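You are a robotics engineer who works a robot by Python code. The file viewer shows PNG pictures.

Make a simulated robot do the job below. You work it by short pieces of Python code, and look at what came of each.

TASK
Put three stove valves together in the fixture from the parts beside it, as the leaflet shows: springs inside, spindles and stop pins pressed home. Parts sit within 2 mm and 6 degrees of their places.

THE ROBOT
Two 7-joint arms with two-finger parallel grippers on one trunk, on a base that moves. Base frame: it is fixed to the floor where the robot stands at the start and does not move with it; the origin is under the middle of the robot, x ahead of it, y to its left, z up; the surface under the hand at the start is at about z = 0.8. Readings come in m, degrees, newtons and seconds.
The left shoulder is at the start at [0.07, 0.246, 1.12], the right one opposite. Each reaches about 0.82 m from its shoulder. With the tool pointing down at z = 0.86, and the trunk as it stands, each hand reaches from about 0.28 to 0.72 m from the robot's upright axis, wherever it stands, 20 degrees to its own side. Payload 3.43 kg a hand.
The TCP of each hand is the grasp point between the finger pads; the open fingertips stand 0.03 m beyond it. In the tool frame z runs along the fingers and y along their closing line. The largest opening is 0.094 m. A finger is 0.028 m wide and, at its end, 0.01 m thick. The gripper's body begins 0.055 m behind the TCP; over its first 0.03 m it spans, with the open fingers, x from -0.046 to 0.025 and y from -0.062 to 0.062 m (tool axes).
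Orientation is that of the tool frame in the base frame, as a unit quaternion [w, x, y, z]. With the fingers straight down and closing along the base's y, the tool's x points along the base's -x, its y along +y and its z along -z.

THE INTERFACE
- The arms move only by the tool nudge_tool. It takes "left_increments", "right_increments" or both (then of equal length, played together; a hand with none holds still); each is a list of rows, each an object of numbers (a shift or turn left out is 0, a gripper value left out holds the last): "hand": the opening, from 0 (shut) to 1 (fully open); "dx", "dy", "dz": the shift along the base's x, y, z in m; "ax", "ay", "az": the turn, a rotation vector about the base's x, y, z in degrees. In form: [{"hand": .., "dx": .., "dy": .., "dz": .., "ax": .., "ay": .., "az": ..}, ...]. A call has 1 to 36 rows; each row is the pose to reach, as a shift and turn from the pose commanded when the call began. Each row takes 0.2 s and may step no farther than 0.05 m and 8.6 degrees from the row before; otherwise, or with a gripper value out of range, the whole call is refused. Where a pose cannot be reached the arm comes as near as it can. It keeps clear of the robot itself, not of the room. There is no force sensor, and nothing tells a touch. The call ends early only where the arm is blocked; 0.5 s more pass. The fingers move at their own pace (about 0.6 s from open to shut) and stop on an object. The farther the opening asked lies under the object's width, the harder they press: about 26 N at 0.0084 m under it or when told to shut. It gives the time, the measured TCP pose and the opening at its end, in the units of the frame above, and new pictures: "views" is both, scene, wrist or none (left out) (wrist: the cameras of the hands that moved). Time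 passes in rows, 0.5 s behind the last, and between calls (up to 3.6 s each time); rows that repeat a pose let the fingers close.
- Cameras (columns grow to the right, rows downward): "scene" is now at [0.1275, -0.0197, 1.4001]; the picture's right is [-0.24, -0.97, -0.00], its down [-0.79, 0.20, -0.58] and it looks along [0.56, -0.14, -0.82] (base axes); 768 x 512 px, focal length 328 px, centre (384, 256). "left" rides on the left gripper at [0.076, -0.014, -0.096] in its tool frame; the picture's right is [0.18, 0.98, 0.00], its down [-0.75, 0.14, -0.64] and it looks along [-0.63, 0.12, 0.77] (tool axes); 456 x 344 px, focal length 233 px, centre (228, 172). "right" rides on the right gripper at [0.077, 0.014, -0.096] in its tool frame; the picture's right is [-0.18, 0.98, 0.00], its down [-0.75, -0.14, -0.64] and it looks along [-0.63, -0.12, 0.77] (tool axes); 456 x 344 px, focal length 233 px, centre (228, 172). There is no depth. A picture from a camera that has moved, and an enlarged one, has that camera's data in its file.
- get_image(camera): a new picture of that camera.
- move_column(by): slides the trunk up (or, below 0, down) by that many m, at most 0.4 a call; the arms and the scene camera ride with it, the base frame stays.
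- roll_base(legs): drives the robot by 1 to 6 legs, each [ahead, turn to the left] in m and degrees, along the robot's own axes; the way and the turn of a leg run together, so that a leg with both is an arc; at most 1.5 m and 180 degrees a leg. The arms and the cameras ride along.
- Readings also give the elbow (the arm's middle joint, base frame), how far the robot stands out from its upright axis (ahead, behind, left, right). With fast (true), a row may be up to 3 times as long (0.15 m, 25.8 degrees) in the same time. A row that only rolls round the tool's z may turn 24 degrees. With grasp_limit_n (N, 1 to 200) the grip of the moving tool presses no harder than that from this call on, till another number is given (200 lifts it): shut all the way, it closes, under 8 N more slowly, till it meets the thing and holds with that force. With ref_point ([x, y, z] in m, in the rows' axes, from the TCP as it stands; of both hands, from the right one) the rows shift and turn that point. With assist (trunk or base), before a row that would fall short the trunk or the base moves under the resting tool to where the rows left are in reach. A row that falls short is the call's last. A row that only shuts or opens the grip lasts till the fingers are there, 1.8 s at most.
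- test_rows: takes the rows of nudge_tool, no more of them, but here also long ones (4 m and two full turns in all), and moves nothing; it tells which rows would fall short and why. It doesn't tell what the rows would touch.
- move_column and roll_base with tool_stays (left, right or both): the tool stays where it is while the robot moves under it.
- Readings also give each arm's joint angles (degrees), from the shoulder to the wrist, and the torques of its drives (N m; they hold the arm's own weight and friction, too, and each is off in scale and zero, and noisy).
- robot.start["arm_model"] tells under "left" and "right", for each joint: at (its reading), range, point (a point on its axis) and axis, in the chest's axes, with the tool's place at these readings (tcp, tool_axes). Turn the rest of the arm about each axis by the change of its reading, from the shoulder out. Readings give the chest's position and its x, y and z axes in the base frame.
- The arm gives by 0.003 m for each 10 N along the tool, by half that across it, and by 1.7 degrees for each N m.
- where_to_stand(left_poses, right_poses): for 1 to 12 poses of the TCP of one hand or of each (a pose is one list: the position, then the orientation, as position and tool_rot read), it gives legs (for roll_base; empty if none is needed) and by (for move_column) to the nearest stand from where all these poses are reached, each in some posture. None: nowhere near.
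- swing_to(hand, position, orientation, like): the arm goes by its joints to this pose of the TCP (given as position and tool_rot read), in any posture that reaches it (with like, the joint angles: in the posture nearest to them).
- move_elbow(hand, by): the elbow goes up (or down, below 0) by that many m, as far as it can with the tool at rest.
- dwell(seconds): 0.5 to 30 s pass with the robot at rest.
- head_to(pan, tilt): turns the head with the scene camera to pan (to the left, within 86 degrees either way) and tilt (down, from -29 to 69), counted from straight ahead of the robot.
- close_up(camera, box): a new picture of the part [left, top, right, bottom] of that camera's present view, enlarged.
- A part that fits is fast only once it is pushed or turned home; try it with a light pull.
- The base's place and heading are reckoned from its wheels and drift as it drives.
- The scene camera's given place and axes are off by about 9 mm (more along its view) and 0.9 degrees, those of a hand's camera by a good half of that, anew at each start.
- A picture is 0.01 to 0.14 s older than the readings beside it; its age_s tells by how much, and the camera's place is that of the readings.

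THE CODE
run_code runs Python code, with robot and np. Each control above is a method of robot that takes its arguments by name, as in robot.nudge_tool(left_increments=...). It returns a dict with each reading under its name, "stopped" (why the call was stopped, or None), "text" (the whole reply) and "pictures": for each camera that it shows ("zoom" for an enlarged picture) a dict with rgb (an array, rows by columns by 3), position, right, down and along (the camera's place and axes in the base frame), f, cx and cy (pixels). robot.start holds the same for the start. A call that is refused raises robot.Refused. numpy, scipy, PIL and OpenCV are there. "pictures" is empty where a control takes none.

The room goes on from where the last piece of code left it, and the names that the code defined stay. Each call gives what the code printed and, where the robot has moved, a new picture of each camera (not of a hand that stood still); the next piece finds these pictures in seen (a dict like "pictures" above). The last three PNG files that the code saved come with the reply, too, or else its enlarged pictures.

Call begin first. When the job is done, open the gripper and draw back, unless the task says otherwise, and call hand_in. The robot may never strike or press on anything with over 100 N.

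Request:
begin()

```text
The code runs in /workdir/runs/start0.
clock: 0.0
left_position: [0.4655, -0.028, 1.1594]
left_tool_rot: [0.0, 0.001, 1.0, -0.001]
left_width: 0.0942
left_joint angles: [155.8, -8.3, 39.1, 74.6, 20.8, -97.9, 70.2]
left_joint torques: [11.01, 8.82, 0.78, -8.94, 0.09, 0.07, -0.06]
left_elbow: [0.2091, 0.1862, 1.3722]
right_position: [0.3813, -0.3832, 1.0833]
right_tool_rot: [0.0, 0.0, 1.0, 0.0]
right_width: 0.0942
right_joint angles: [169.6, -17.2, -34.6, 118.3, 43.7, -76.1, -21.9]
right_joint torques: [12.42, -1.12, -2.96, -8.48, -0.04, 0.02, -0.04]
right_elbow: [0.1459, -0.1767, 1.3937]
trunk travel left (down, up): [-0.7, 0.14]
robot x, y, heading: [-0.0021, 0.0004, -0.0]
stands out: [0.522, 0.272, 0.309, 0.446]
chest position: [-0.0003, -0.0009, 1.1199]
chest axes: [[1.0, 0.0, -0.0001], [0.0, 1.0, 0.0001], [0.0001, -0.0001, 1.0]]
head pan, tilt: [-14.2, 54.7]
at 0 s; pictures: scene, right, left
```

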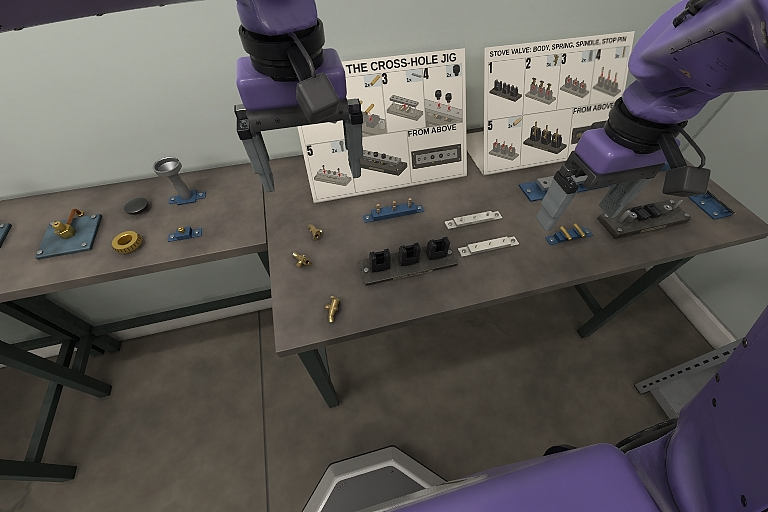

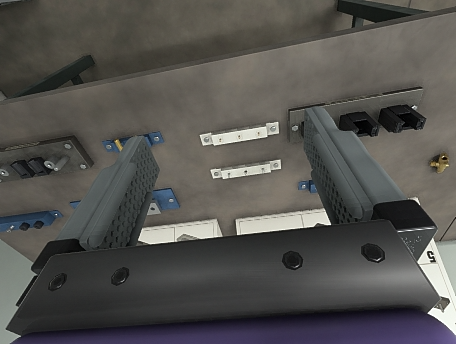

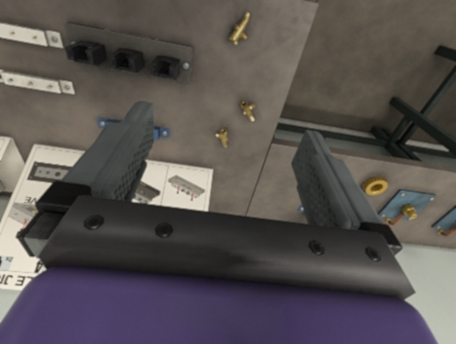

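```python
r=robot.close_up(camera="scene", box=[470,20,660,190])
r=robot.close_up(camera="scene", box=[280,180,540,340])
r=robot.close_up(camera="scene", box=[500,160,760,270])
print(robot.start.keys())
print(robot.start["arm_model"])
print(r.keys(), r['pictures'].keys())
```

```text
dict_keys(['stopped', 'text', 'clock', 'left_position', 'left_tool_rot', 'left_width', 'left_joint angles', 'left_joint torques', 'left_elbow', 'right_position', 'right_tool_rot', 'right_width', 'right_joint angles', 'right_joint torques', 'right_elbow', 'trunk travel left (down, up)', 'robot x, y, heading', 'stands out', 'chest position', 'chest axes', 'head pan, tilt', 'pictures', 'arm_model'])
{'left': {'at': [155.83, -8.33, 39.12, 74.57, 20.83, -97.94, 70.22], 'range': [[-66.0, 170.0], [-23.0, 147.0], [-147.0, 147.0], [2.0, 144.0], [-164.0, 164.0], [-164.0, 164.0], [-172.0, 172.0]], 'point': [[0.0699, 0.1772, 0.0001], [0.0699, 0.2464, 0.0001], [0.1051, 0.2338, 0.0785], [0.207, 0.186, 0.2495], [0.294, 0.1182, 0.2629], [0.4655, -0.0274, 0.2296], [0.4656, -0.0274, 0.1746]], 'axis': [[0.0, -1.0, 0.0001], [-0.9124, 0.0, 0.4094], [-0.4051, 0.1447, -0.9027], [0.6216, 0.7677, -0.1558], [-0.7541, 0.6403, 0.1464], [-0.8149, -0.2929, 0.5001], [-0.0002, 0.0002, 1.0]], 'slides': [False, False, False, False, False, False, False], 'tcp': [0.4656, -0.0274, 0.0396], 'tool_axes': [[-1.0, 0.0, -0.0002], [0.0, 1.0, -0.0002], [0.0002, -0.0002, -1.0]]}, 'right': {'at': [169.6, -17.23, -34.65, 118.31, 43.67, -76.07, -21.92], 'range': [[-66.0, 170.0], [-23.0, 147.0], [-147.0, 147.0], [2.0, 144.0], [-164.0, 164.0], [-164.0, 164.0], [-172.0, 172.0]], 'point': [[0.0699, -0.177, 0.0001], [0.0699, -0.2462, 0.0001], [0.0848, -0.2204, 0.0817], [0.1447, -0.1765, 0.2726], [0.2313, -0.2426, 0.2513], [0.3809, -0.3833, 0.1535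], [0.3809, -0.3833, 0.0985]], 'axis': [[0.0, -1.0, 0.0001], [0.9836, 0.0, -0.1804], [0.1723, 0.2964, 0.9394], [0.5153, 0.7857, -0.3424], [0.6574, -0.6186, -0.4302], [-0.3227, -0.8036, -0.5002], [0.0005, -0.0002, -1.0]], 'slides': [False, False, False, False, False, False, False], 'tcp': [0.3809, -0.3833, -0.0365], 'tool_axes': [[-1.0, -0.0003, -0.0005], [-0.0003, 1.0, -0.0002], [0.0005, -0.0002, -1.0]]}}
dict_keys(['stopped', 'text', '2.95 times; it has an f, cx and cy of its own', 'pictures']) dict_keys(['zoom'])
at 0 s; pictures: 002_zoom.png, 003_zoom.png, 004_zoom.png
```

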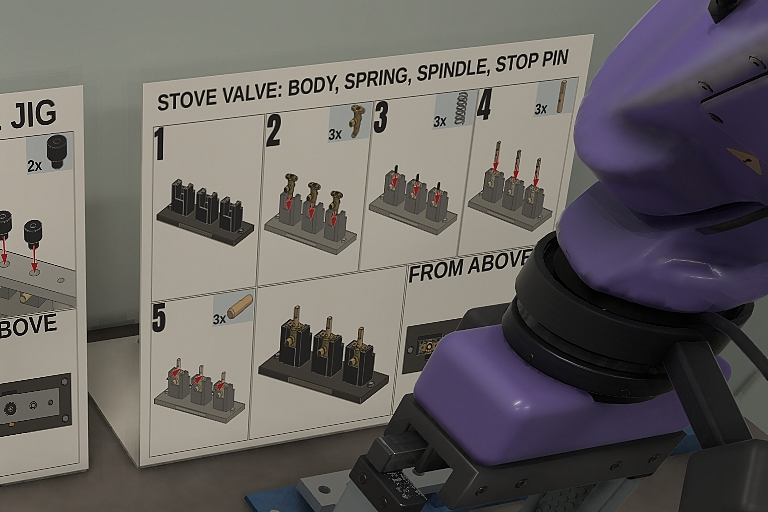

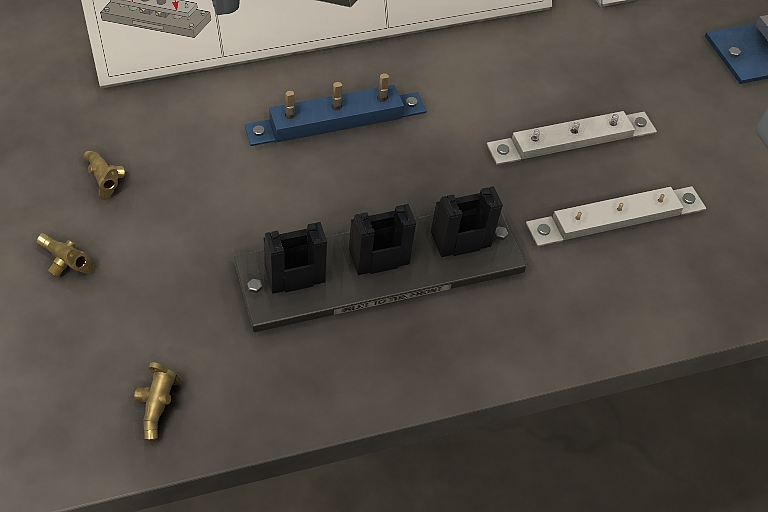

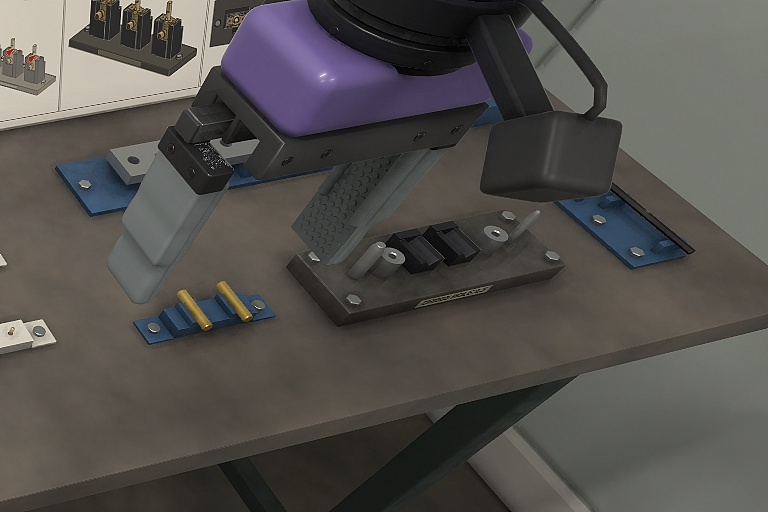

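```python
r=robot.close_up(camera="scene", box=[500,40,628,125])
r=robot.close_up(camera="scene", box=[480,100,608,185])
r=robot.close_up(camera="scene", box=[350,215,478,300])
print(r['text']); print(r['pictures']['zoom'].keys())
```

```text
6.00 times; it has an f, cx and cy of its own
dict_keys(['position', 'right', 'down', 'along', 'f', 'cx', 'cy', 'age_s', 'rgb'])
at 0 s; pictures: 005_zoom.png, 006_zoom.png, 007_zoom.png
```

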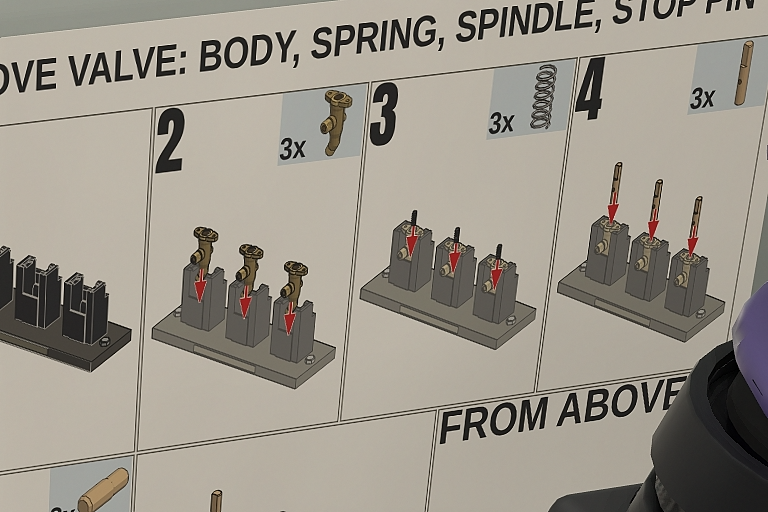

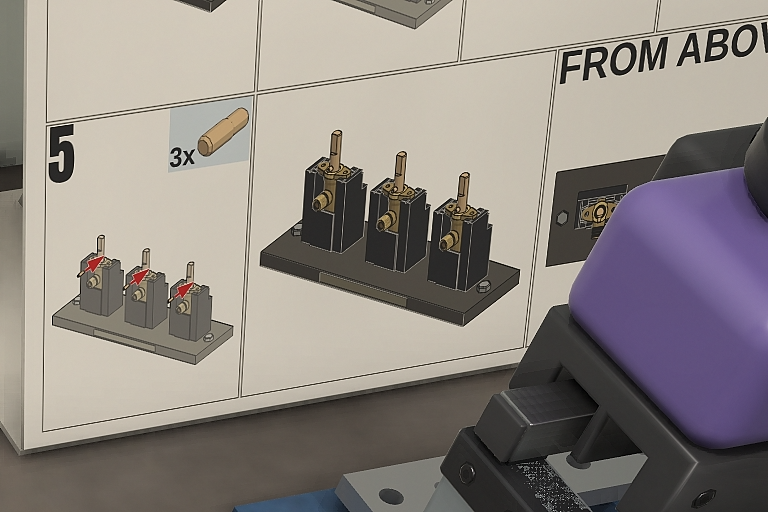

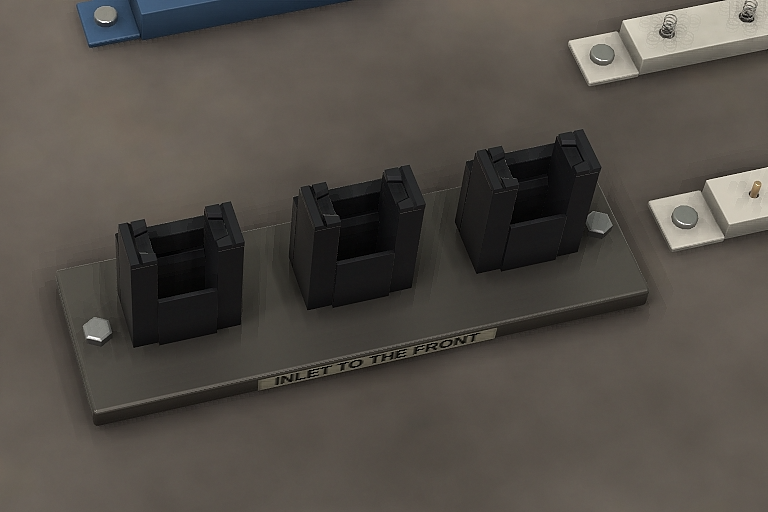

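```python
src = r'''
import numpy as np, cv2, pickle
from PIL import Image, ImageDraw
from scipy.spatial.transform import Rotation as Rot
np.set_printoptions(precision=4, suppress=True)
def q2R(q): return Rot.from_quat([q[1],q[2],q[3],q[0]]).as_matrix()
def R2q(R):
    q=Rot.from_matrix(R).as_quat(); return [float(q[3]),float(q[0]),float(q[1]),float(q[2])]
def rv(v): return Rot.from_rotvec(np.radians(v)).as_matrix()
def ray(p,u,v):
    d=np.array(p['along'])+np.array(p['right'])*(u-p['cx'])/p['f']+np.array(p['down'])*(v-p['cy'])/p['f']
    return np.array(p['position']), d/np.linalg.norm(d)
def onz(p,u,v,z):
    o,d=ray(p,u,v); return o+d*(z-o[2])/d[2]
def proj(p,X):
    d=np.array(X)-np.array(p['position']); z=d@np.array(p['along'])
    return np.array([p['cx']+p['f']*(d@np.array(p['right']))/z, p['cy']+p['f']*(d@np.array(p['down']))/z])
def tri(rays):
    A=np.zeros((3,3));b=np.zeros(3)
    for o,d in rays:
        M=np.eye(3)-np.outer(d,d);A+=M;b+=M@o
    X=np.linalg.solve(A,b)
    return X,[float(np.linalg.norm(np.cross(X-o,d))) for o,d in rays]
'''
exec(src)
s=robot.start['pictures']['scene']
for n,uv in dict(fix=(409,262),b1=(315,232),b2=(301,259),b3=(333,309),spin=(393,212),spr=(473,218),pins=(489,245),leafL=(485,175),edge1=(277,352),edge2=(768,235)).items():
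    print(n,onz(s,*uv,0.8))
r=robot.nudge_tool(right_increments=[dict(dx=-0.02*i,dy=-0.04*i,dz=-0.005*i) for i in range(1,6)])
print(r['text'])
r=robot.close_up(camera="scene", box=[470,20,660,190])
```

```text
fix [ 0.5096 -0.1732  0.8   ]
b1 [0.6461 0.0174 0.8   ]
b2 [0.5762 0.0575 0.8   ]
b3 [0.4375 0.0078 0.8   ]
spin [ 0.6627 -0.1779  0.8   ]
spr [ 0.5957 -0.362   0.8   ]
pins [ 0.5098 -0.3648  0.8   ]
leafL [ 0.7327 -0.4553  0.8   ]
edge1 [0.376  0.1224 0.8   ]
edge2 [ 0.3766 -1.0117  0.8   ]
clock: 1.6
left_position: [0.4658, -0.0278, 1.1593]
left_tool_rot: [0.0, 0.001, 1.0, -0.001]
left_width: 0.0942
left_joint angles: [155.8, -8.3, 39.1, 74.6, 20.8, -97.8, 70.2]
left_joint torques: [10.71, 8.39, 0.85, -9.1, 0.11, 0.03, -0.03]
left_elbow: [0.2067, 0.1831, 1.3703]
right_position: [0.28, -0.5847, 1.0573]
right_tool_rot: [0.0, 0.0, 1.0, 0.001]
right_width: 0.0942
right_joint angles: [156.7, 3.0, -66.6, 107.4, 43.5, -73.4, -55.8]
right_joint torques: [10.52, -6.74, -3.18, -8.57, -0.15, 0.09, -0.1]
right_elbow: [0.1939, -0.2877, 1.3798]
right joints allow a turn about the tool's z of: [240.0, -130.0]
trunk travel left (down, up): [-0.7, 0.14]
robot x, y, heading: [-0.0021, 0.0004, -0.0]
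stands out: [0.522, 0.272, 0.309, 0.647]
chest position: [-0.0002, -0.0006, 1.1204]
chest axes: [[1.0, 0.0, -0.0002], [0.0, 1.0, -0.0003], [0.0002, 0.0003, 1.0]]
head pan, tilt: [-14.2, 54.7]
at 2 s; pictures: scene, right, 009_zoom.png
```

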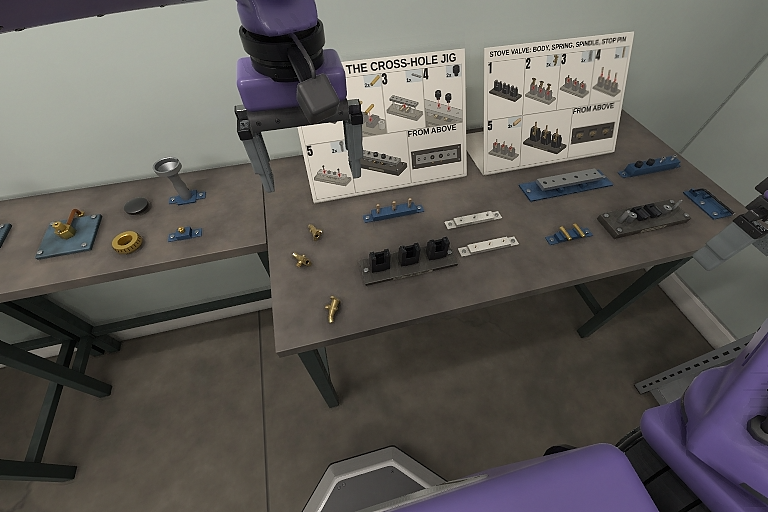

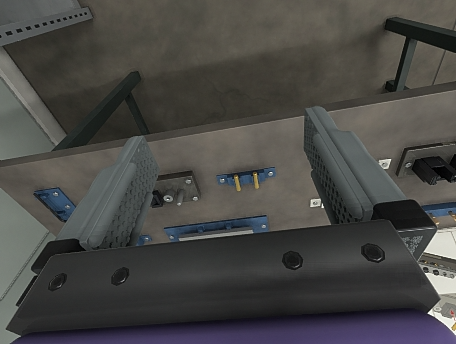

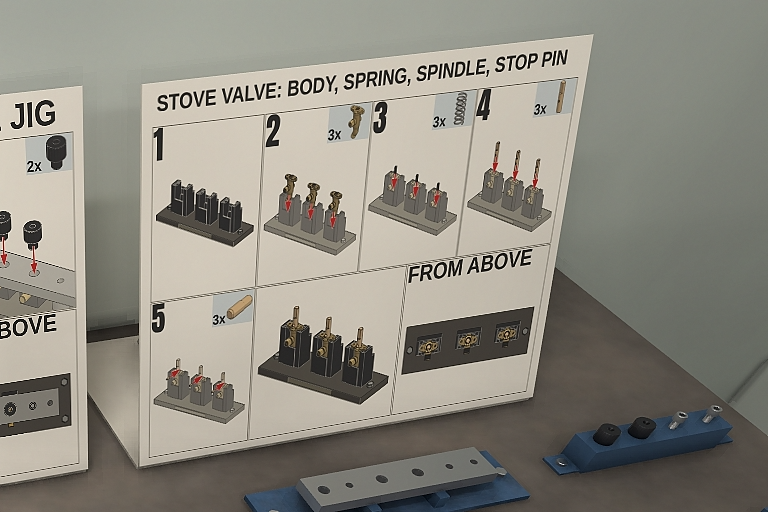

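```python
def zoom(cam,box,name=None,scale=1):
    r=robot.close_up(camera=cam, box=[int(round(b)) for b in box])
    p=r['pictures']['zoom']
    if name:
        im=Image.fromarray(p['rgb'])
        if scale!=1: im=im.resize((int(im.width*scale),int(im.height*scale)),Image.LANCZOS)
        im.save(name)
    return p
p=zoom('scene',[560,105,624,148],'a.png',1.5)
p=zoom('scene',[515,115,579,158],'b.png',1.5)
p=zoom('scene',[480,115,549,161],'c.png',1.5)
print(p['rgb'].shape,p['f'])
```

```text
(512, 768, 3) 3651.6
at 2 s; pictures: a.png, b.png, c.png
```

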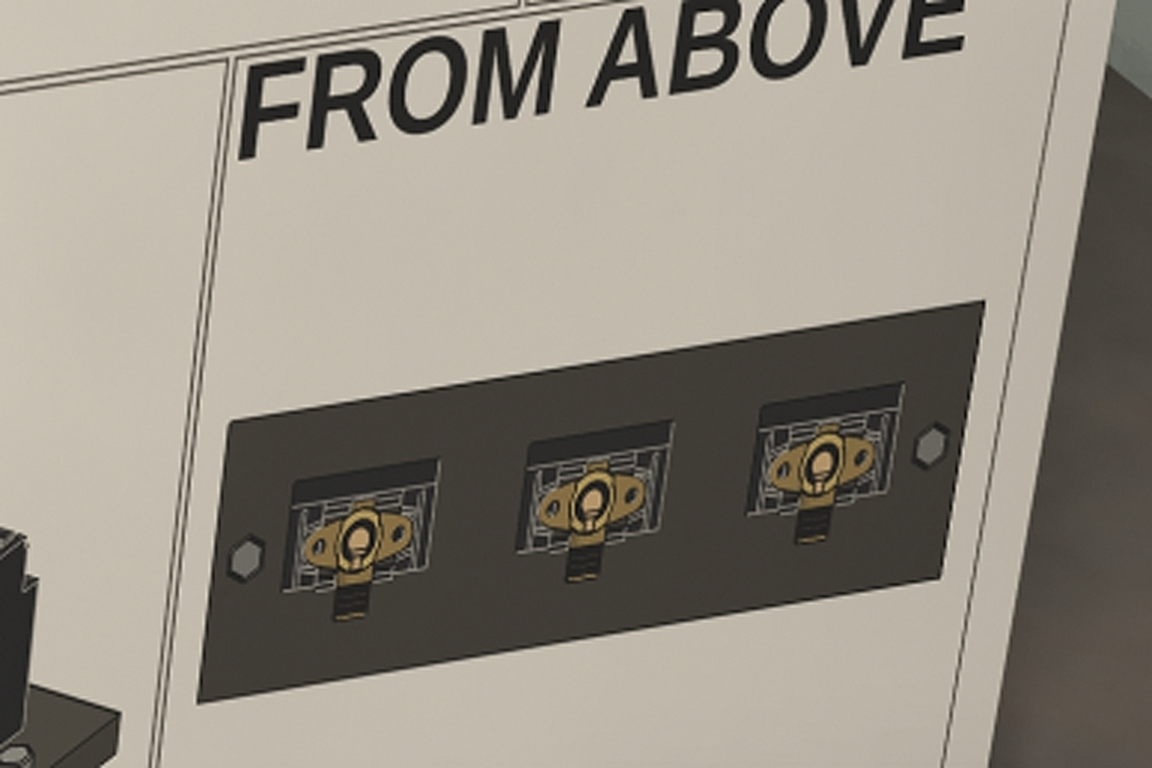

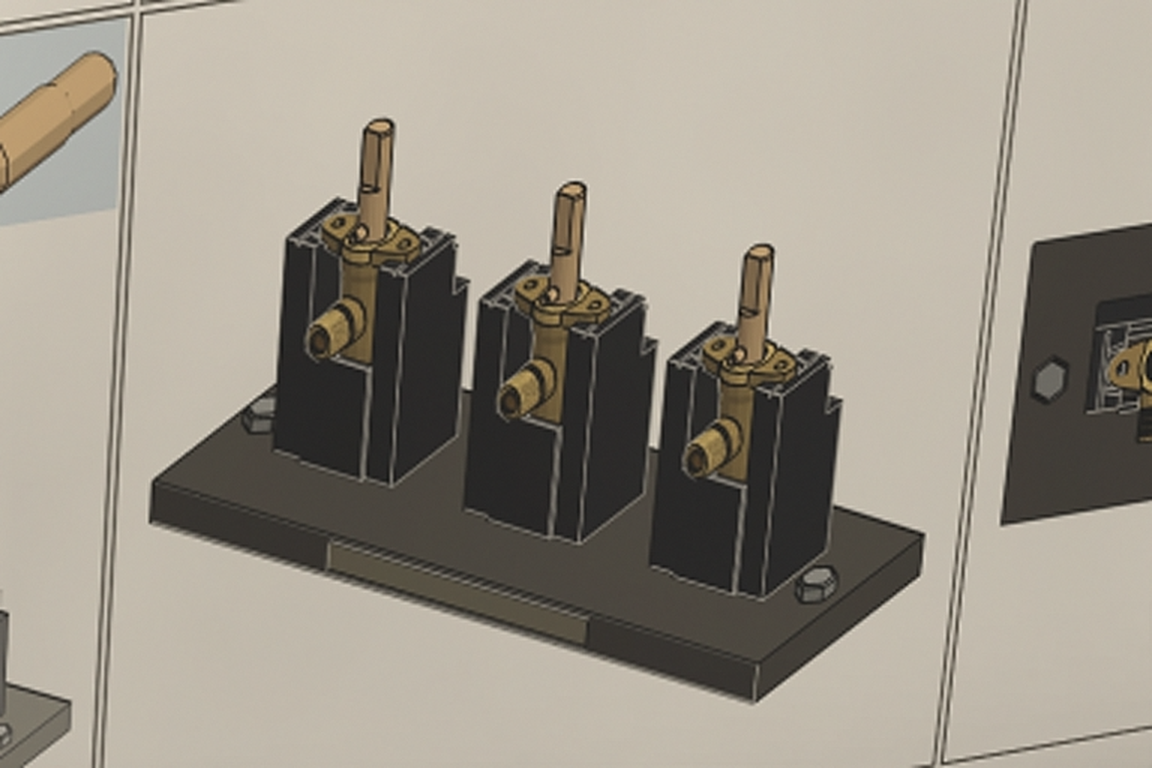

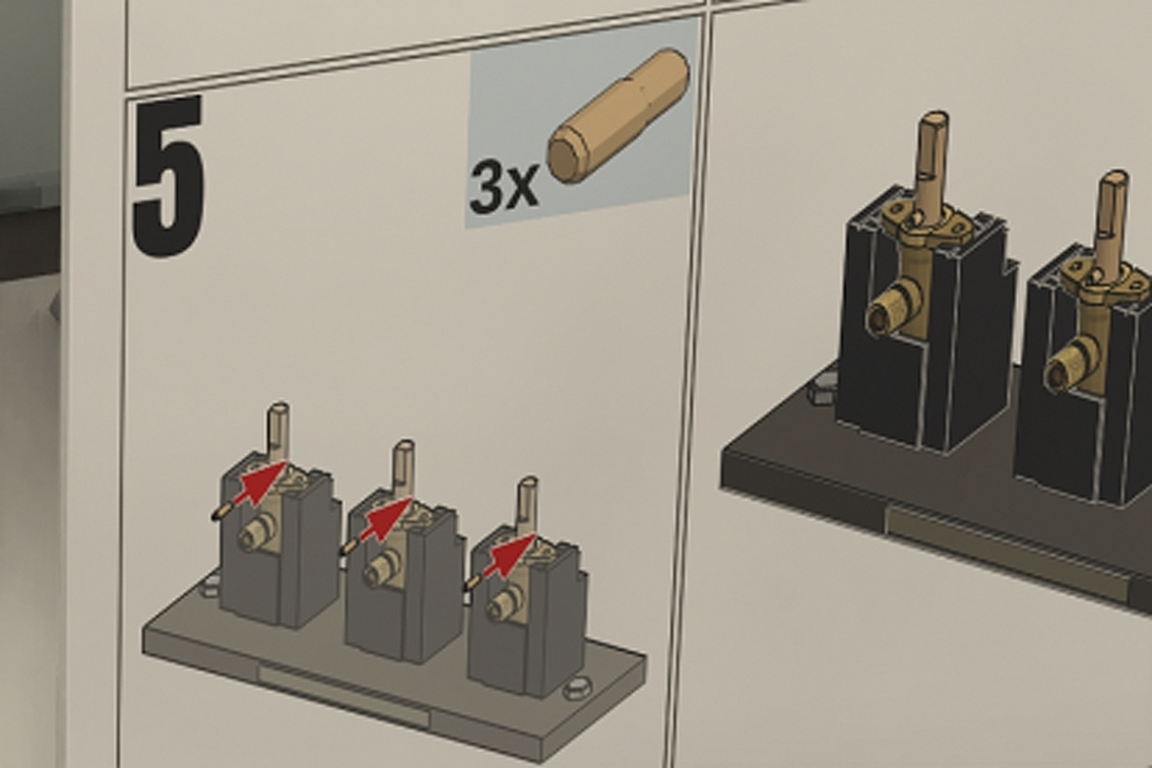

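```python
p=zoom('scene',[520,50,600,103],'a.png',1.5)
p=zoom('scene',[580,40,644,100],'b.png',1.5)
p=zoom('scene',[280,215,344,279],'c.png',1.5)
```

```text
at 2 s; pictures: a.png, b.png, c.png
```

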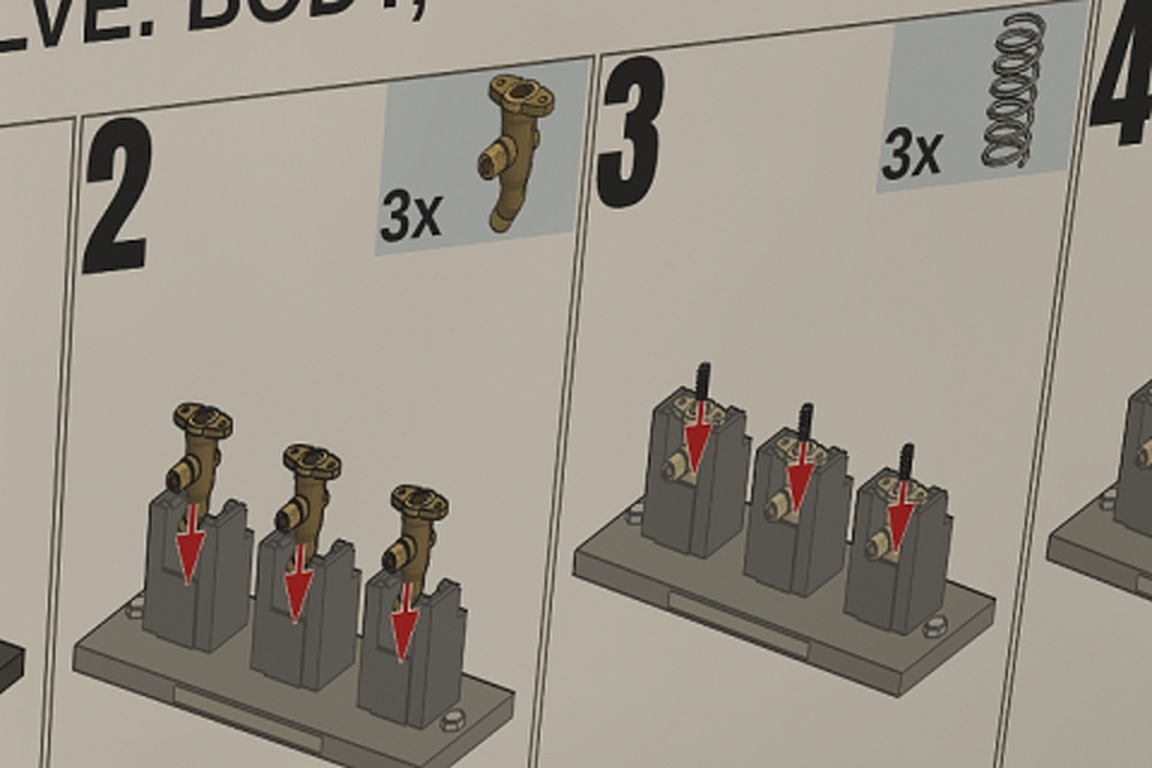

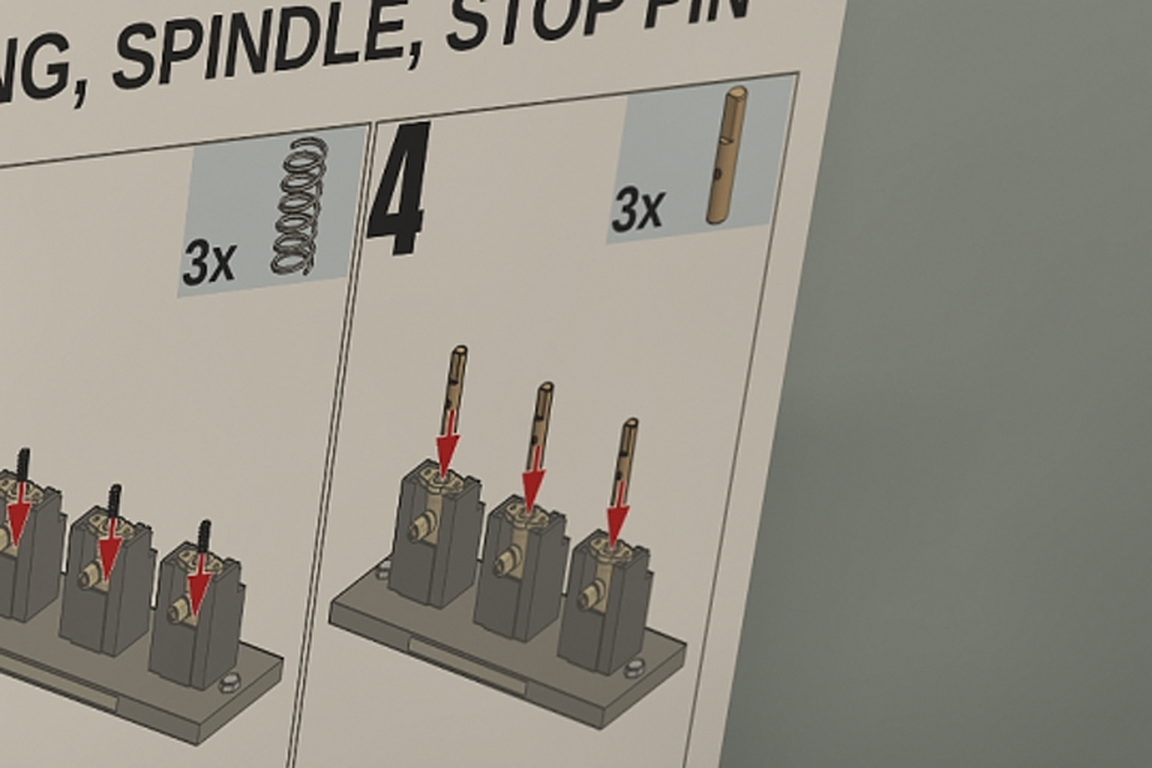

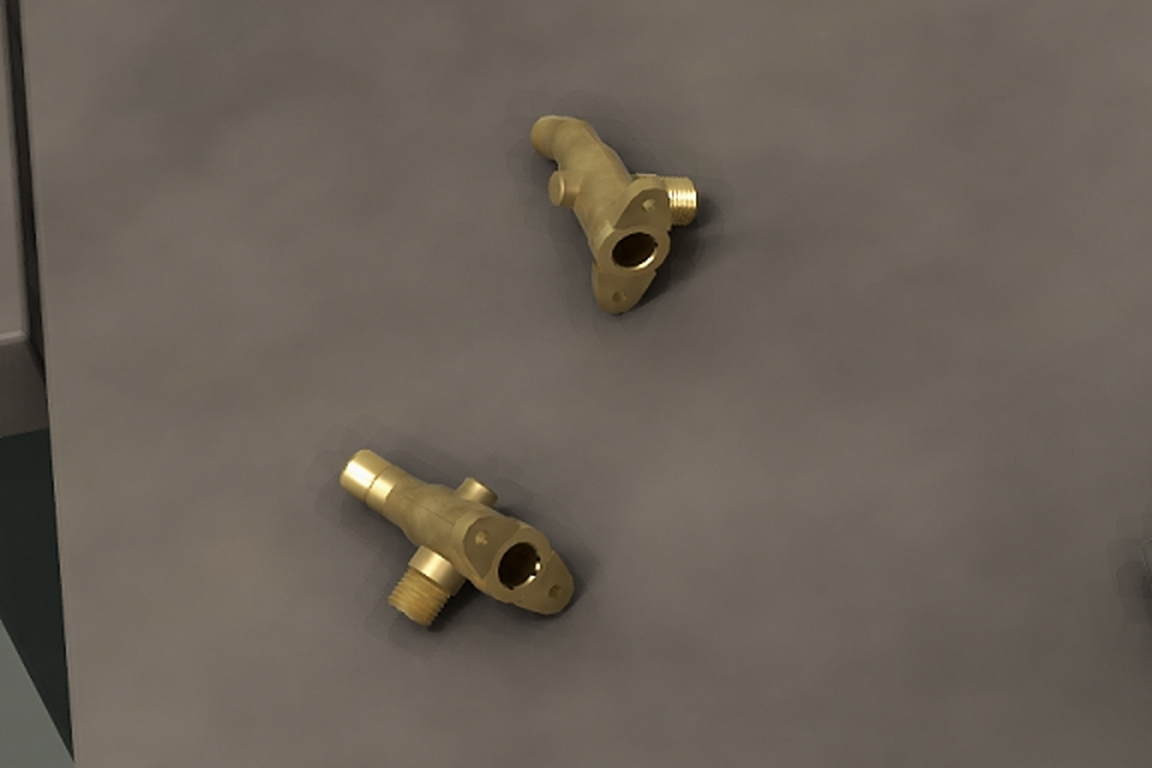

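```python
import time
ST={}
def upd(r):
    for k,v in r.items():
        if k not in('pictures','text'): ST[k]=v
    return r
upd(robot.dwell(seconds=0.5))
def pose(h): return np.array(ST[h+'_position']), q2R(ST[h+'_tool_rot'])
DOWN=np.array([[-1,0,0],[0,1,0],[0,0,-1.]])
def mkrows(dp,drv,step=0.03,astep=6.0,grip=None,n=None):
    if n is None: n=int(max(1,np.ceil(np.linalg.norm(dp)/step),np.ceil(np.linalg.norm(drv)/astep)))
    rows=[]
    for i in range(1,n+1):
        t=i/n
        d=dict(dx=float(dp[0]*t),dy=float(dp[1]*t),dz=float(dp[2]*t),ax=float(drv[0]*t),ay=float(drv[1]*t),az=float(drv[2]*t))
        if grip is not None: d['hand']=float(grip)
        rows.append(d)
    return rows
def delta(h,p,R):
    p0,R0=pose(h)
    dp=np.zeros(3) if p is None else np.array(p,float)-p0
    drv=np.zeros(3) if R is None else np.degrees(Rot.from_matrix(R@R0.T).as_rotvec())
    return dp,drv
def go(h,p=None,R=None,grip=None,step=0.03,astep=6.0,quiet=False,**kw):
    dp,drv=delta(h,p,R)
    rows=mkrows(dp,drv,step,astep,grip)
    if len(rows)>36: rows=mkrows(dp,drv,grip=grip,n=36)
    r=upd(robot.nudge_tool(**{h+'_increments':rows},**kw))
    e,er=delta(h,p,R)
    if r['stopped'] or not quiet: print(h,'at',ST[h+'_position'],'err mm',(e*1000).round(1),'deg',er.round(2),'w',ST[h+'_width'],r['stopped'] or '')
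    return r
def rel(h,dp=(0,0,0),drv=(0,0,0),grip=None,step=0.02,astep=5,n=None,quiet=False,**kw):
    p0,_=pose(h)
    r=upd(robot.nudge_tool(**{h+'_increments':mkrows(np.array(dp,float),np.array(drv,float),step,astep,grip,n)},**kw))
    if r['stopped'] or not quiet: print(h,'at',ST[h+'_position'],'moved mm',((pose(h)[0]-p0)*1000).round(1),'w',ST[h+'_width'],r['stopped'] or '')
    return r
def test(h,p,R):
    dp,drv=delta(h,p,R)
    r=robot.test_rows(**{h+'_increments':mkrows(dp,drv,n=1)}); return r['text']
p=zoom('scene',[360,185,430,232],'a.png',1.3)
p=zoom('scene',[440,200,525,260],'b.png',1.5)
p=zoom('scene',[305,285,365,330],'c.png',1)
print({k:v for k,v in p.items() if k!='rgb'})
print({k:v for k,v in robot.get_image(camera='left')['pictures']['left'].items() if k!='rgb'})
print(ST)
```

```text
{'position': array([ 0.1275, -0.0199,  1.4006]), 'right': array([-0.245 , -0.9695, -0.0002]), 'down': array([-0.7916,  0.2002, -0.5773]), 'along': array([ 0.5597, -0.1413, -0.8165]), 'f': 3732.7, 'cx': 941.5, 'cy': -330.0, 'age_s': 0.055}
{'position': array([ 0.3902, -0.0423,  1.2556]), 'right': array([-0.1832,  0.9831, -0.0001]), 'down': array([0.7542, 0.1406, 0.6414]), 'along': array([ 0.6306,  0.1174, -0.7672]), 'f': 233.3, 'cx': 228.0, 'cy': 172.0, 'age_s': 0.047}
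{'stopped': None, 'clock': 2.2, 'left_position': [0.4657, -0.0283, 1.1593], 'left_tool_rot': [0.0, 0.001, 1.0, -0.001], 'left_width': 0.0942, 'left_joint angles': [155.8, -8.4, 39.1, 74.6, 20.8, -97.8, 70.2], 'left_joint torques': [11.3, 8.47, 0.72, -8.78, 0.02, 0.06, -0.05], 'left_elbow': [0.2067, 0.1831, 1.3703], 'right_position': [0.28, -0.5851, 1.0571], 'right_tool_rot': [0.0, 0.0, 1.0, 0.0], 'right_width': 0.0942, 'right_joint angles': [156.6, 2.8, -66.6, 107.5, 43.5, -73.3, -55.9], 'right_joint torques': [10.88, -6.92, -3.17, -8.42, 0.05, -0.01, -0.06], 'right_elbow': [0.1972, -0.2887, 1.3814], 'trunk travel left (down, up)': [-0.7, 0.14], 'robot x, y, heading': [-0.0021, 0.0004, -0.0], 'stands out': [0.522, 0.272, 0.309, 0.647], 'chest position': [-0.0003, -0.0011, 1.1204], 'chest axes': [[1.0, 0.0, -0.0001], [0.0, 1.0, 0.0003], [0.0001, -0.0003, 1.0]], 'head pan, tilt': [-14.2, 54.7]}
at 2 s; pictures: scene, a.png, b.png, c.png
```

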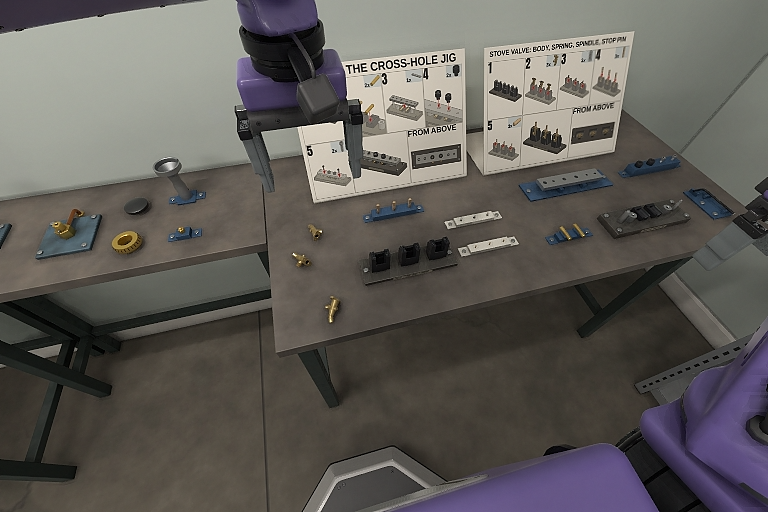

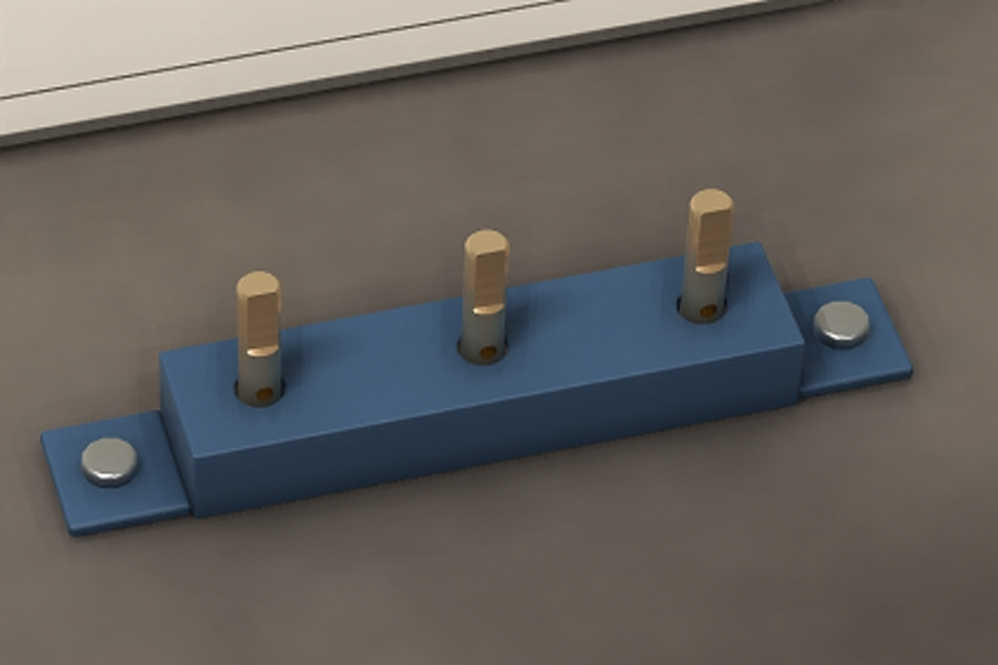

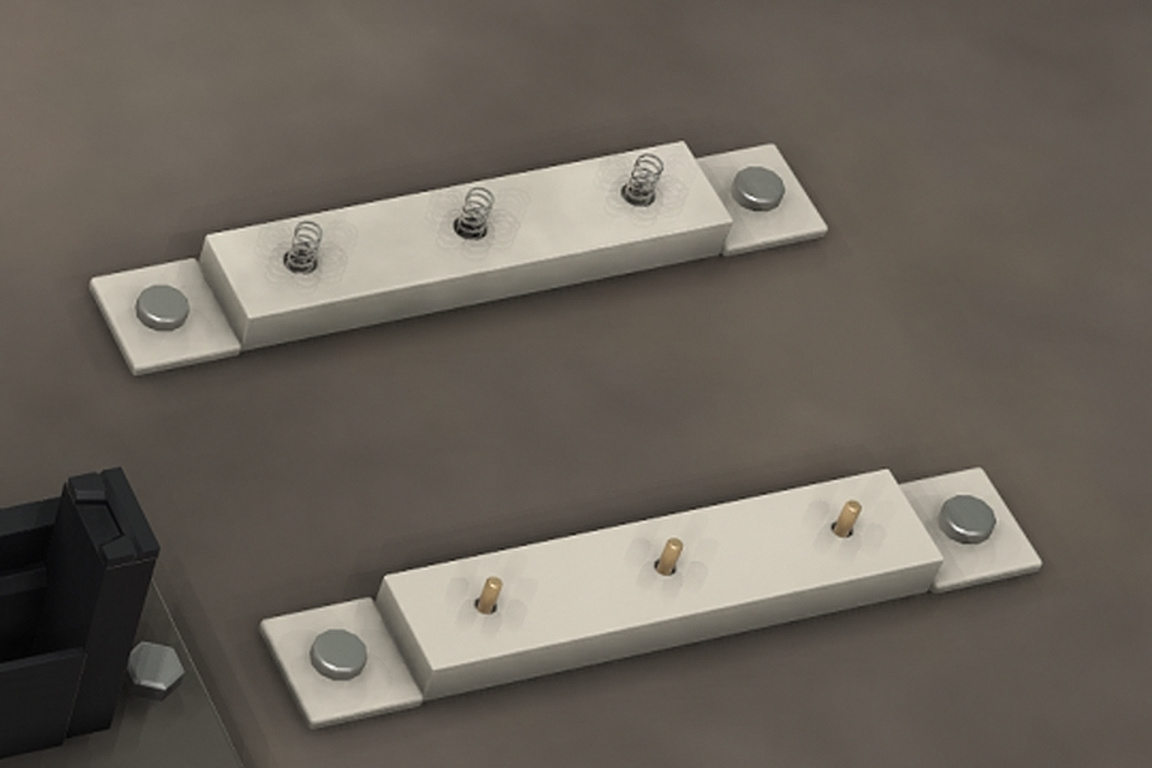

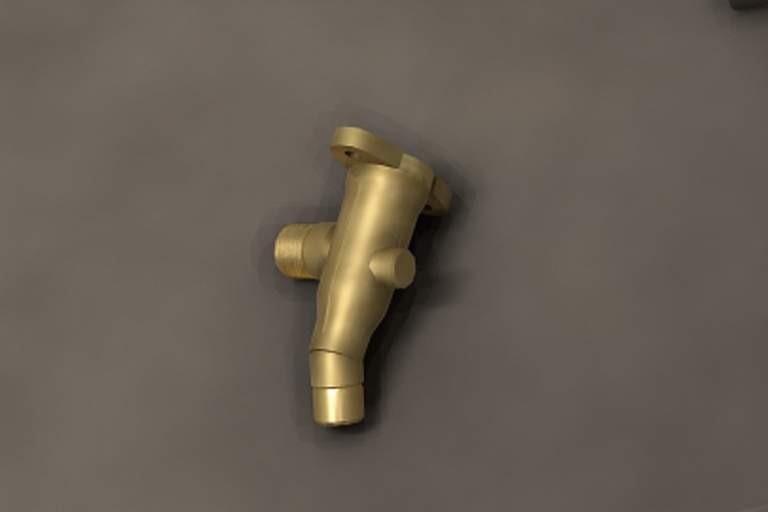

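```python
def TR(tilt=0,az=0,roll=0,side=0):
    return rv([0,0,az])@rv([side,0,0])@rv([0,-tilt,0])@DOWN@rv([0,0,roll])
print(test('left',[0.40,0.25,1.15],TR()))
go('left',[0.40,0.25,1.15],TR())
print(test('right',[0.52,-0.35,1.02],TR(40)))
go('right',[0.40,-0.45,1.08],TR(20))
go('right',[0.52,-0.33,1.04],TR(40))
p=zoom('right',[100,0,356,193])
print(p['rgb'].shape,p['f'])
```

```text
every row is in reach
left at [0.4007, 0.2508, 1.1484] err mm [-0.7 -0.8  1.6] deg [0.23 0.11 0.11] w 0.0942 
every row is in reach
right at [0.4004, -0.4484, 1.0817] err mm [-0.4 -1.6 -1.7] deg [ 0.25 -0.19 -0.07] w 0.0942 
right at [0.5214, -0.3331, 1.0382] err mm [-1.4  3.1  1.8] deg [-0.25 -0.01  0.03] w 0.0942 
(344, 456, 3) 415.5
at 9 s; pictures: scene, right, left, 028_zoom.png
```

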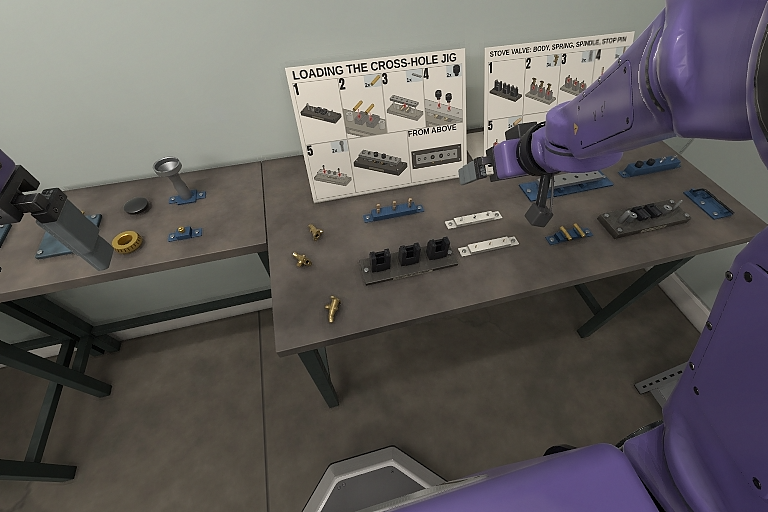

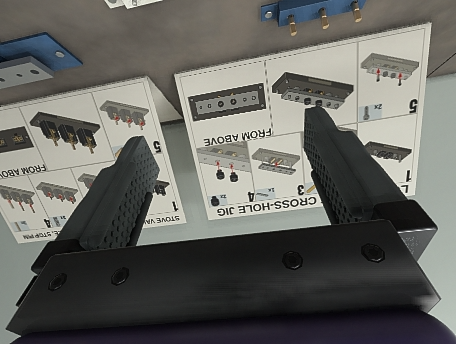

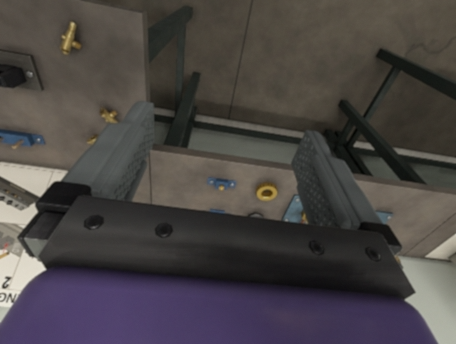

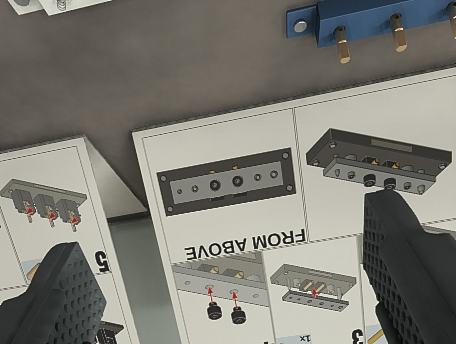

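```python
def settle(t=1.0):
    return upd(robot.dwell(seconds=t))
def mosaic(cam,k=3,rows=(0,1),cols=None):
    W,H=(768,512) if cam=='scene' else (456,344)
    tiles=[]
    tw=W/k; th=H/k
    for j in rows:
        for i in (cols if cols is not None else range(k)):
            p=robot.close_up(camera=cam,box=[i*tw,j*th,(i+1)*tw,(j+1)*th])['pictures']['zoom']
            tiles.append(p)
    return tiles
a=pose('right')[0]; settle(1.0); b=pose('right')[0]; settle(1.0); c=pose('right')[0]; print(a,b,c)
t=time.time(); m=mosaic('right'); print(time.time()-t)
for p in m: print(p['rgb'].shape,p['f'],p['cx'],p['cy'],p['position'])
CAL={'right':[m],'left':[]}
plan=[([0.56,-0.33,1.00],TR(45,0,50)),([0.56,-0.30,1.00],TR(60,10,100)),([0.56,-0.25,0.98],TR(80,0,150)),([0.56,-0.25,0.97],TR(85,0,180)),([0.58,-0.36,1.0],TR(70,30,180))]
for pp,R in plan: print(test('right',pp,R))
```

```text
[ 0.5214 -0.3331  1.0382] [ 0.5216 -0.3333  1.0382] [ 0.5215 -0.3333  1.0382]
2.54891300201416
(344, 456, 3) 699.6 683.8 515.9 [ 0.4018 -0.3172  1.0638]
(344, 456, 3) 699.6 228.0 515.9 [ 0.4018 -0.3172  1.0638]
(344, 456, 3) 699.6 -227.8 515.9 [ 0.4018 -0.3172  1.0638]
(344, 456, 3) 699.8 684.0 172.0 [ 0.4018 -0.3172  1.0638]
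(344, 456, 3) 699.8 228.0 172.0 [ 0.4018 -0.3172  1.0638]
(344, 456, 3) 699.8 -228.0 172.0 [ 0.4018 -0.3172  1.0638]
every row is in reach
every row is in reach
right hand would fall short: row 1 (row 1: joint 5 at its end (1 is at the shoulder); short by 0.032 m and 46.0 degrees; another posture of the arm reaches the last pose; with assist the robot looks for a place from which the rows are in reach)
right hand would fall short: row 1 (row 1: joint 5 at its end (1 is at the shoulder); short by 0.023 m and 37.0 degrees; another posture of the arm reaches the last pose; with assist the robot looks for a place from which the rows are in reach)
every row is in reach
at 11 s; pictures: scene, 035_zoom.png, 036_zoom.png, 037_zoom.png
```

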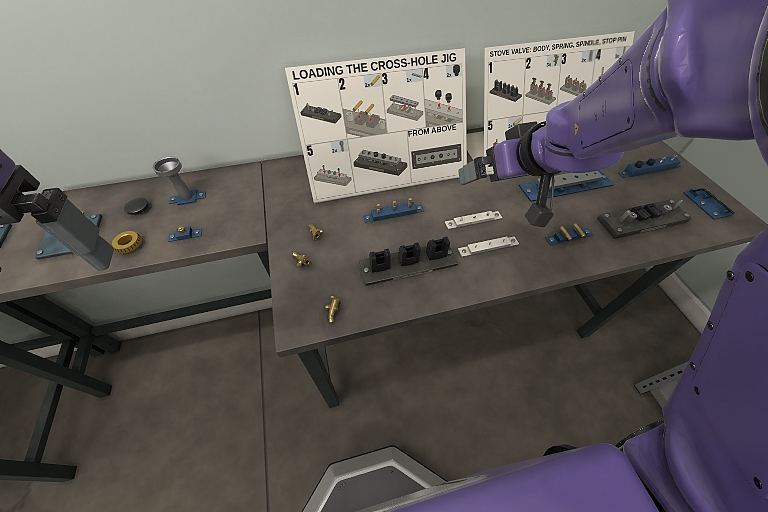

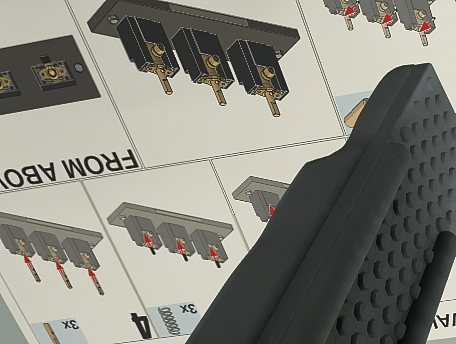

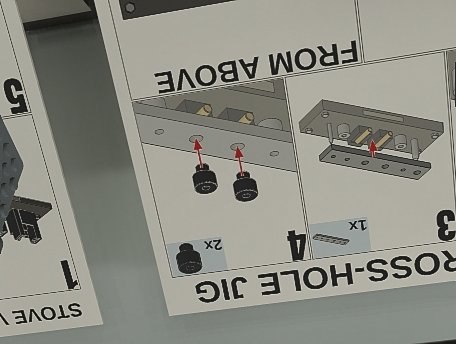

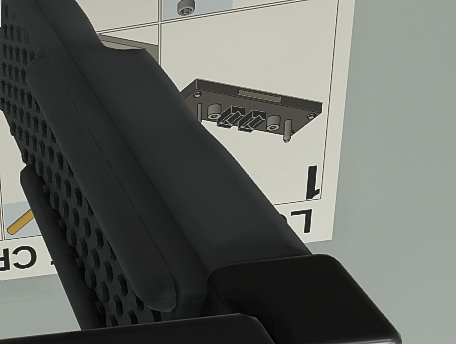

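```python
def ok(h,p,R):
    t=test(h,p,R)
    if 'every row' not in t: print('NO',p,t); return False
    return True
def calpose(h,pp,R):
    if not ok(h,pp,R): return
    go(h,pp,R); settle(0.6); CAL[h].append(mosaic(h)); print(ST[h+'_joint angles'])
calpose('right',[0.56,-0.33,1.00],TR(45,0,50))
calpose('right',[0.56,-0.30,1.00],TR(55,10,100))
calpose('right',[0.58,-0.36,1.0],TR(65,30,150))
calpose('right',[0.58,-0.36,0.98],TR(75,30,185))
Image.fromarray(CAL['right'][-1][1]['rgb']).save('a.png')
```

```text
right at [0.5594, -0.3271, 1.0009] err mm [ 0.6 -2.9 -0.9] deg [ 0.05 -0.01  0.1 ] w 0.0942 
[157.6, -3.0, -15.3, 120.4, 119.0, -19.2, -63.4]
right at [0.5591, -0.2997, 1.0003] err mm [ 0.9 -0.3 -0.3] deg [ 0.24 -0.    0.31] w 0.0942 
[158.2, 8.3, -11.1, 124.4, 145.3, -29.1, -50.2]
right at [0.5806, -0.3607, 1.0002] err mm [-0.6  0.7 -0.2] deg [-0.17  0.19 -0.35] w 0.0942 
[158.2, 47.6, -10.5, 108.2, 79.7, -28.3, 18.8]
right at [0.5804, -0.3597, 0.9791] err mm [-0.4 -0.3  0.9] deg [-0.16 -0.2   0.11] w 0.0942 
[153.3, 59.7, -6.1, 107.9, 88.8, -31.9, 36.6]
at 22 s; pictures: scene, right, a.png
```

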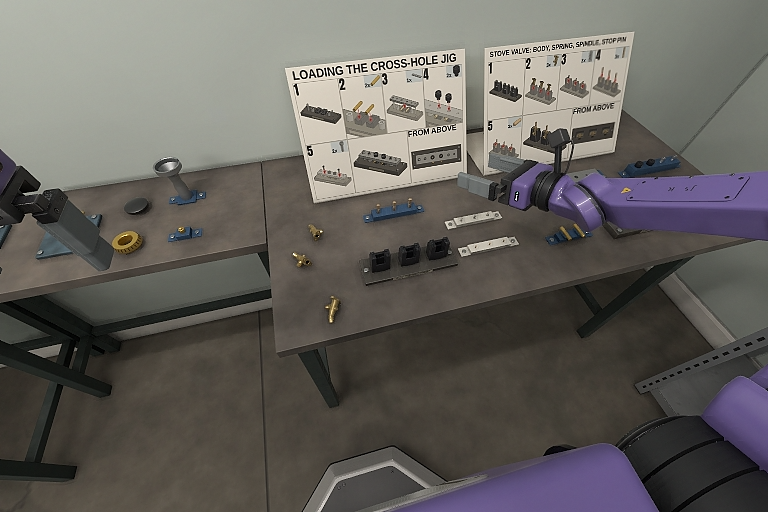

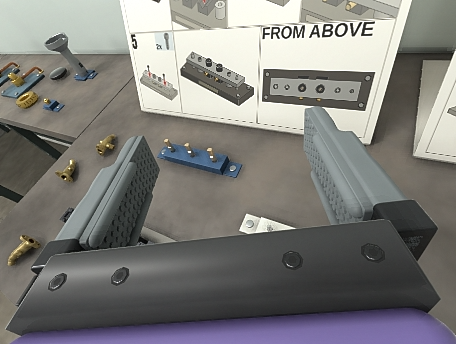

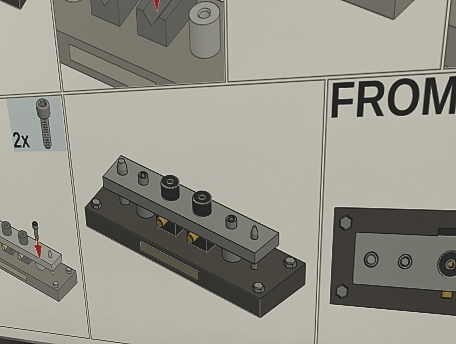

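```python
calpose('right',[0.62,-0.30,0.99],TR(90,25,185))
calpose('right',[0.62,-0.22,0.99],TR(88,20,220))
calpose('right',[0.60,-0.20,1.00],TR(90,0,180))
calpose('right',[0.60,-0.20,1.04],TR(70,-15,150))
calpose('right',[0.62,-0.27,1.00],TR(60,-10,110))
calpose('right',[0.63,-0.27,0.98],TR(45,0,60))
calpose('right',[0.63,-0.25,0.98],TR(35,0,10))
calpose('right',[0.62,-0.25,0.98],TR(35,-10,-35))
calpose('right',[0.62,-0.30,0.98],TR(25,25,0))
```

```text
right at [0.6196, -0.3007, 0.9904] err mm [ 0.4  0.7 -0.4] deg [ 0.34 -0.31  0.06] w 0.0942 
[127.3, 62.6, 22.3, 106.7, 120.0, -42.0, 6.9]
right at [0.6198, -0.2199, 0.988] err mm [ 0.2 -0.1  2. ] deg [0.26 0.15 0.15] w 0.0942 
[116.2, 56.9, 37.3, 113.4, 152.2, -48.4, 14.0]
NO [0.6, -0.2, 1.0] right hand would fall short: row 1 (row 1: joint 5 at its end (1 is at the shoulder); short by 0.023 m and 33.0 degrees; another posture of the arm reaches the last pose; with assist the robot looks for a place from which the rows are in reach)
NO [0.6, -0.2, 1.04] right hand would fall short: row 1 (row 1: joint 5 at its end (1 is at the shoulder); short by 0.052 m and 64.0 degrees; another posture of the arm reaches the last pose; with assist the robot looks for a place from which the rows are in reach)
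NO [0.62, -0.27, 1.0] right hand would fall short: row 1 (row 1: the arm would meet the robot's body; short by 0.015 m and 30.0 degrees; another posture of the arm reaches the last pose; with assist the robot looks for a place from which the rows are in reach)
right at [0.6295, -0.2689, 0.9789] err mm [ 0.5 -1.1  1.1] deg [-0.09  0.11  0.14] w 0.0942 
[146.3, 16.8, 7.3, 105.7, 62.0, 13.2, -22.9]
right at [0.6291, -0.2501, 0.9809] err mm [ 0.9  0.1 -0.9] deg [-0.04  0.06 -0.15] w 0.0942 
[144.9, -12.4, -10.1, 99.1, 58.3, -20.4, -28.5]
right at [0.6211, -0.2507, 0.9806] err mm [-1.1  0.7 -0.6] deg [-0.03  0.06  0.41] w 0.0942 
[146.1, -15.8, -8.9, 101.0, 40.2, -16.3, -46.3]
right at [0.6201, -0.3001, 0.9819] err mm [-0.1  0.1 -1.9] deg [ 0.26 -0.06 -0.64] w 0.0942 
[142.3, 3.6, -10.8, 89.3, 42.1, -42.1, -47.6]
at 39 s; pictures: scene, right, 135_zoom.png, 136_zoom.png, 137_zoom.png
```

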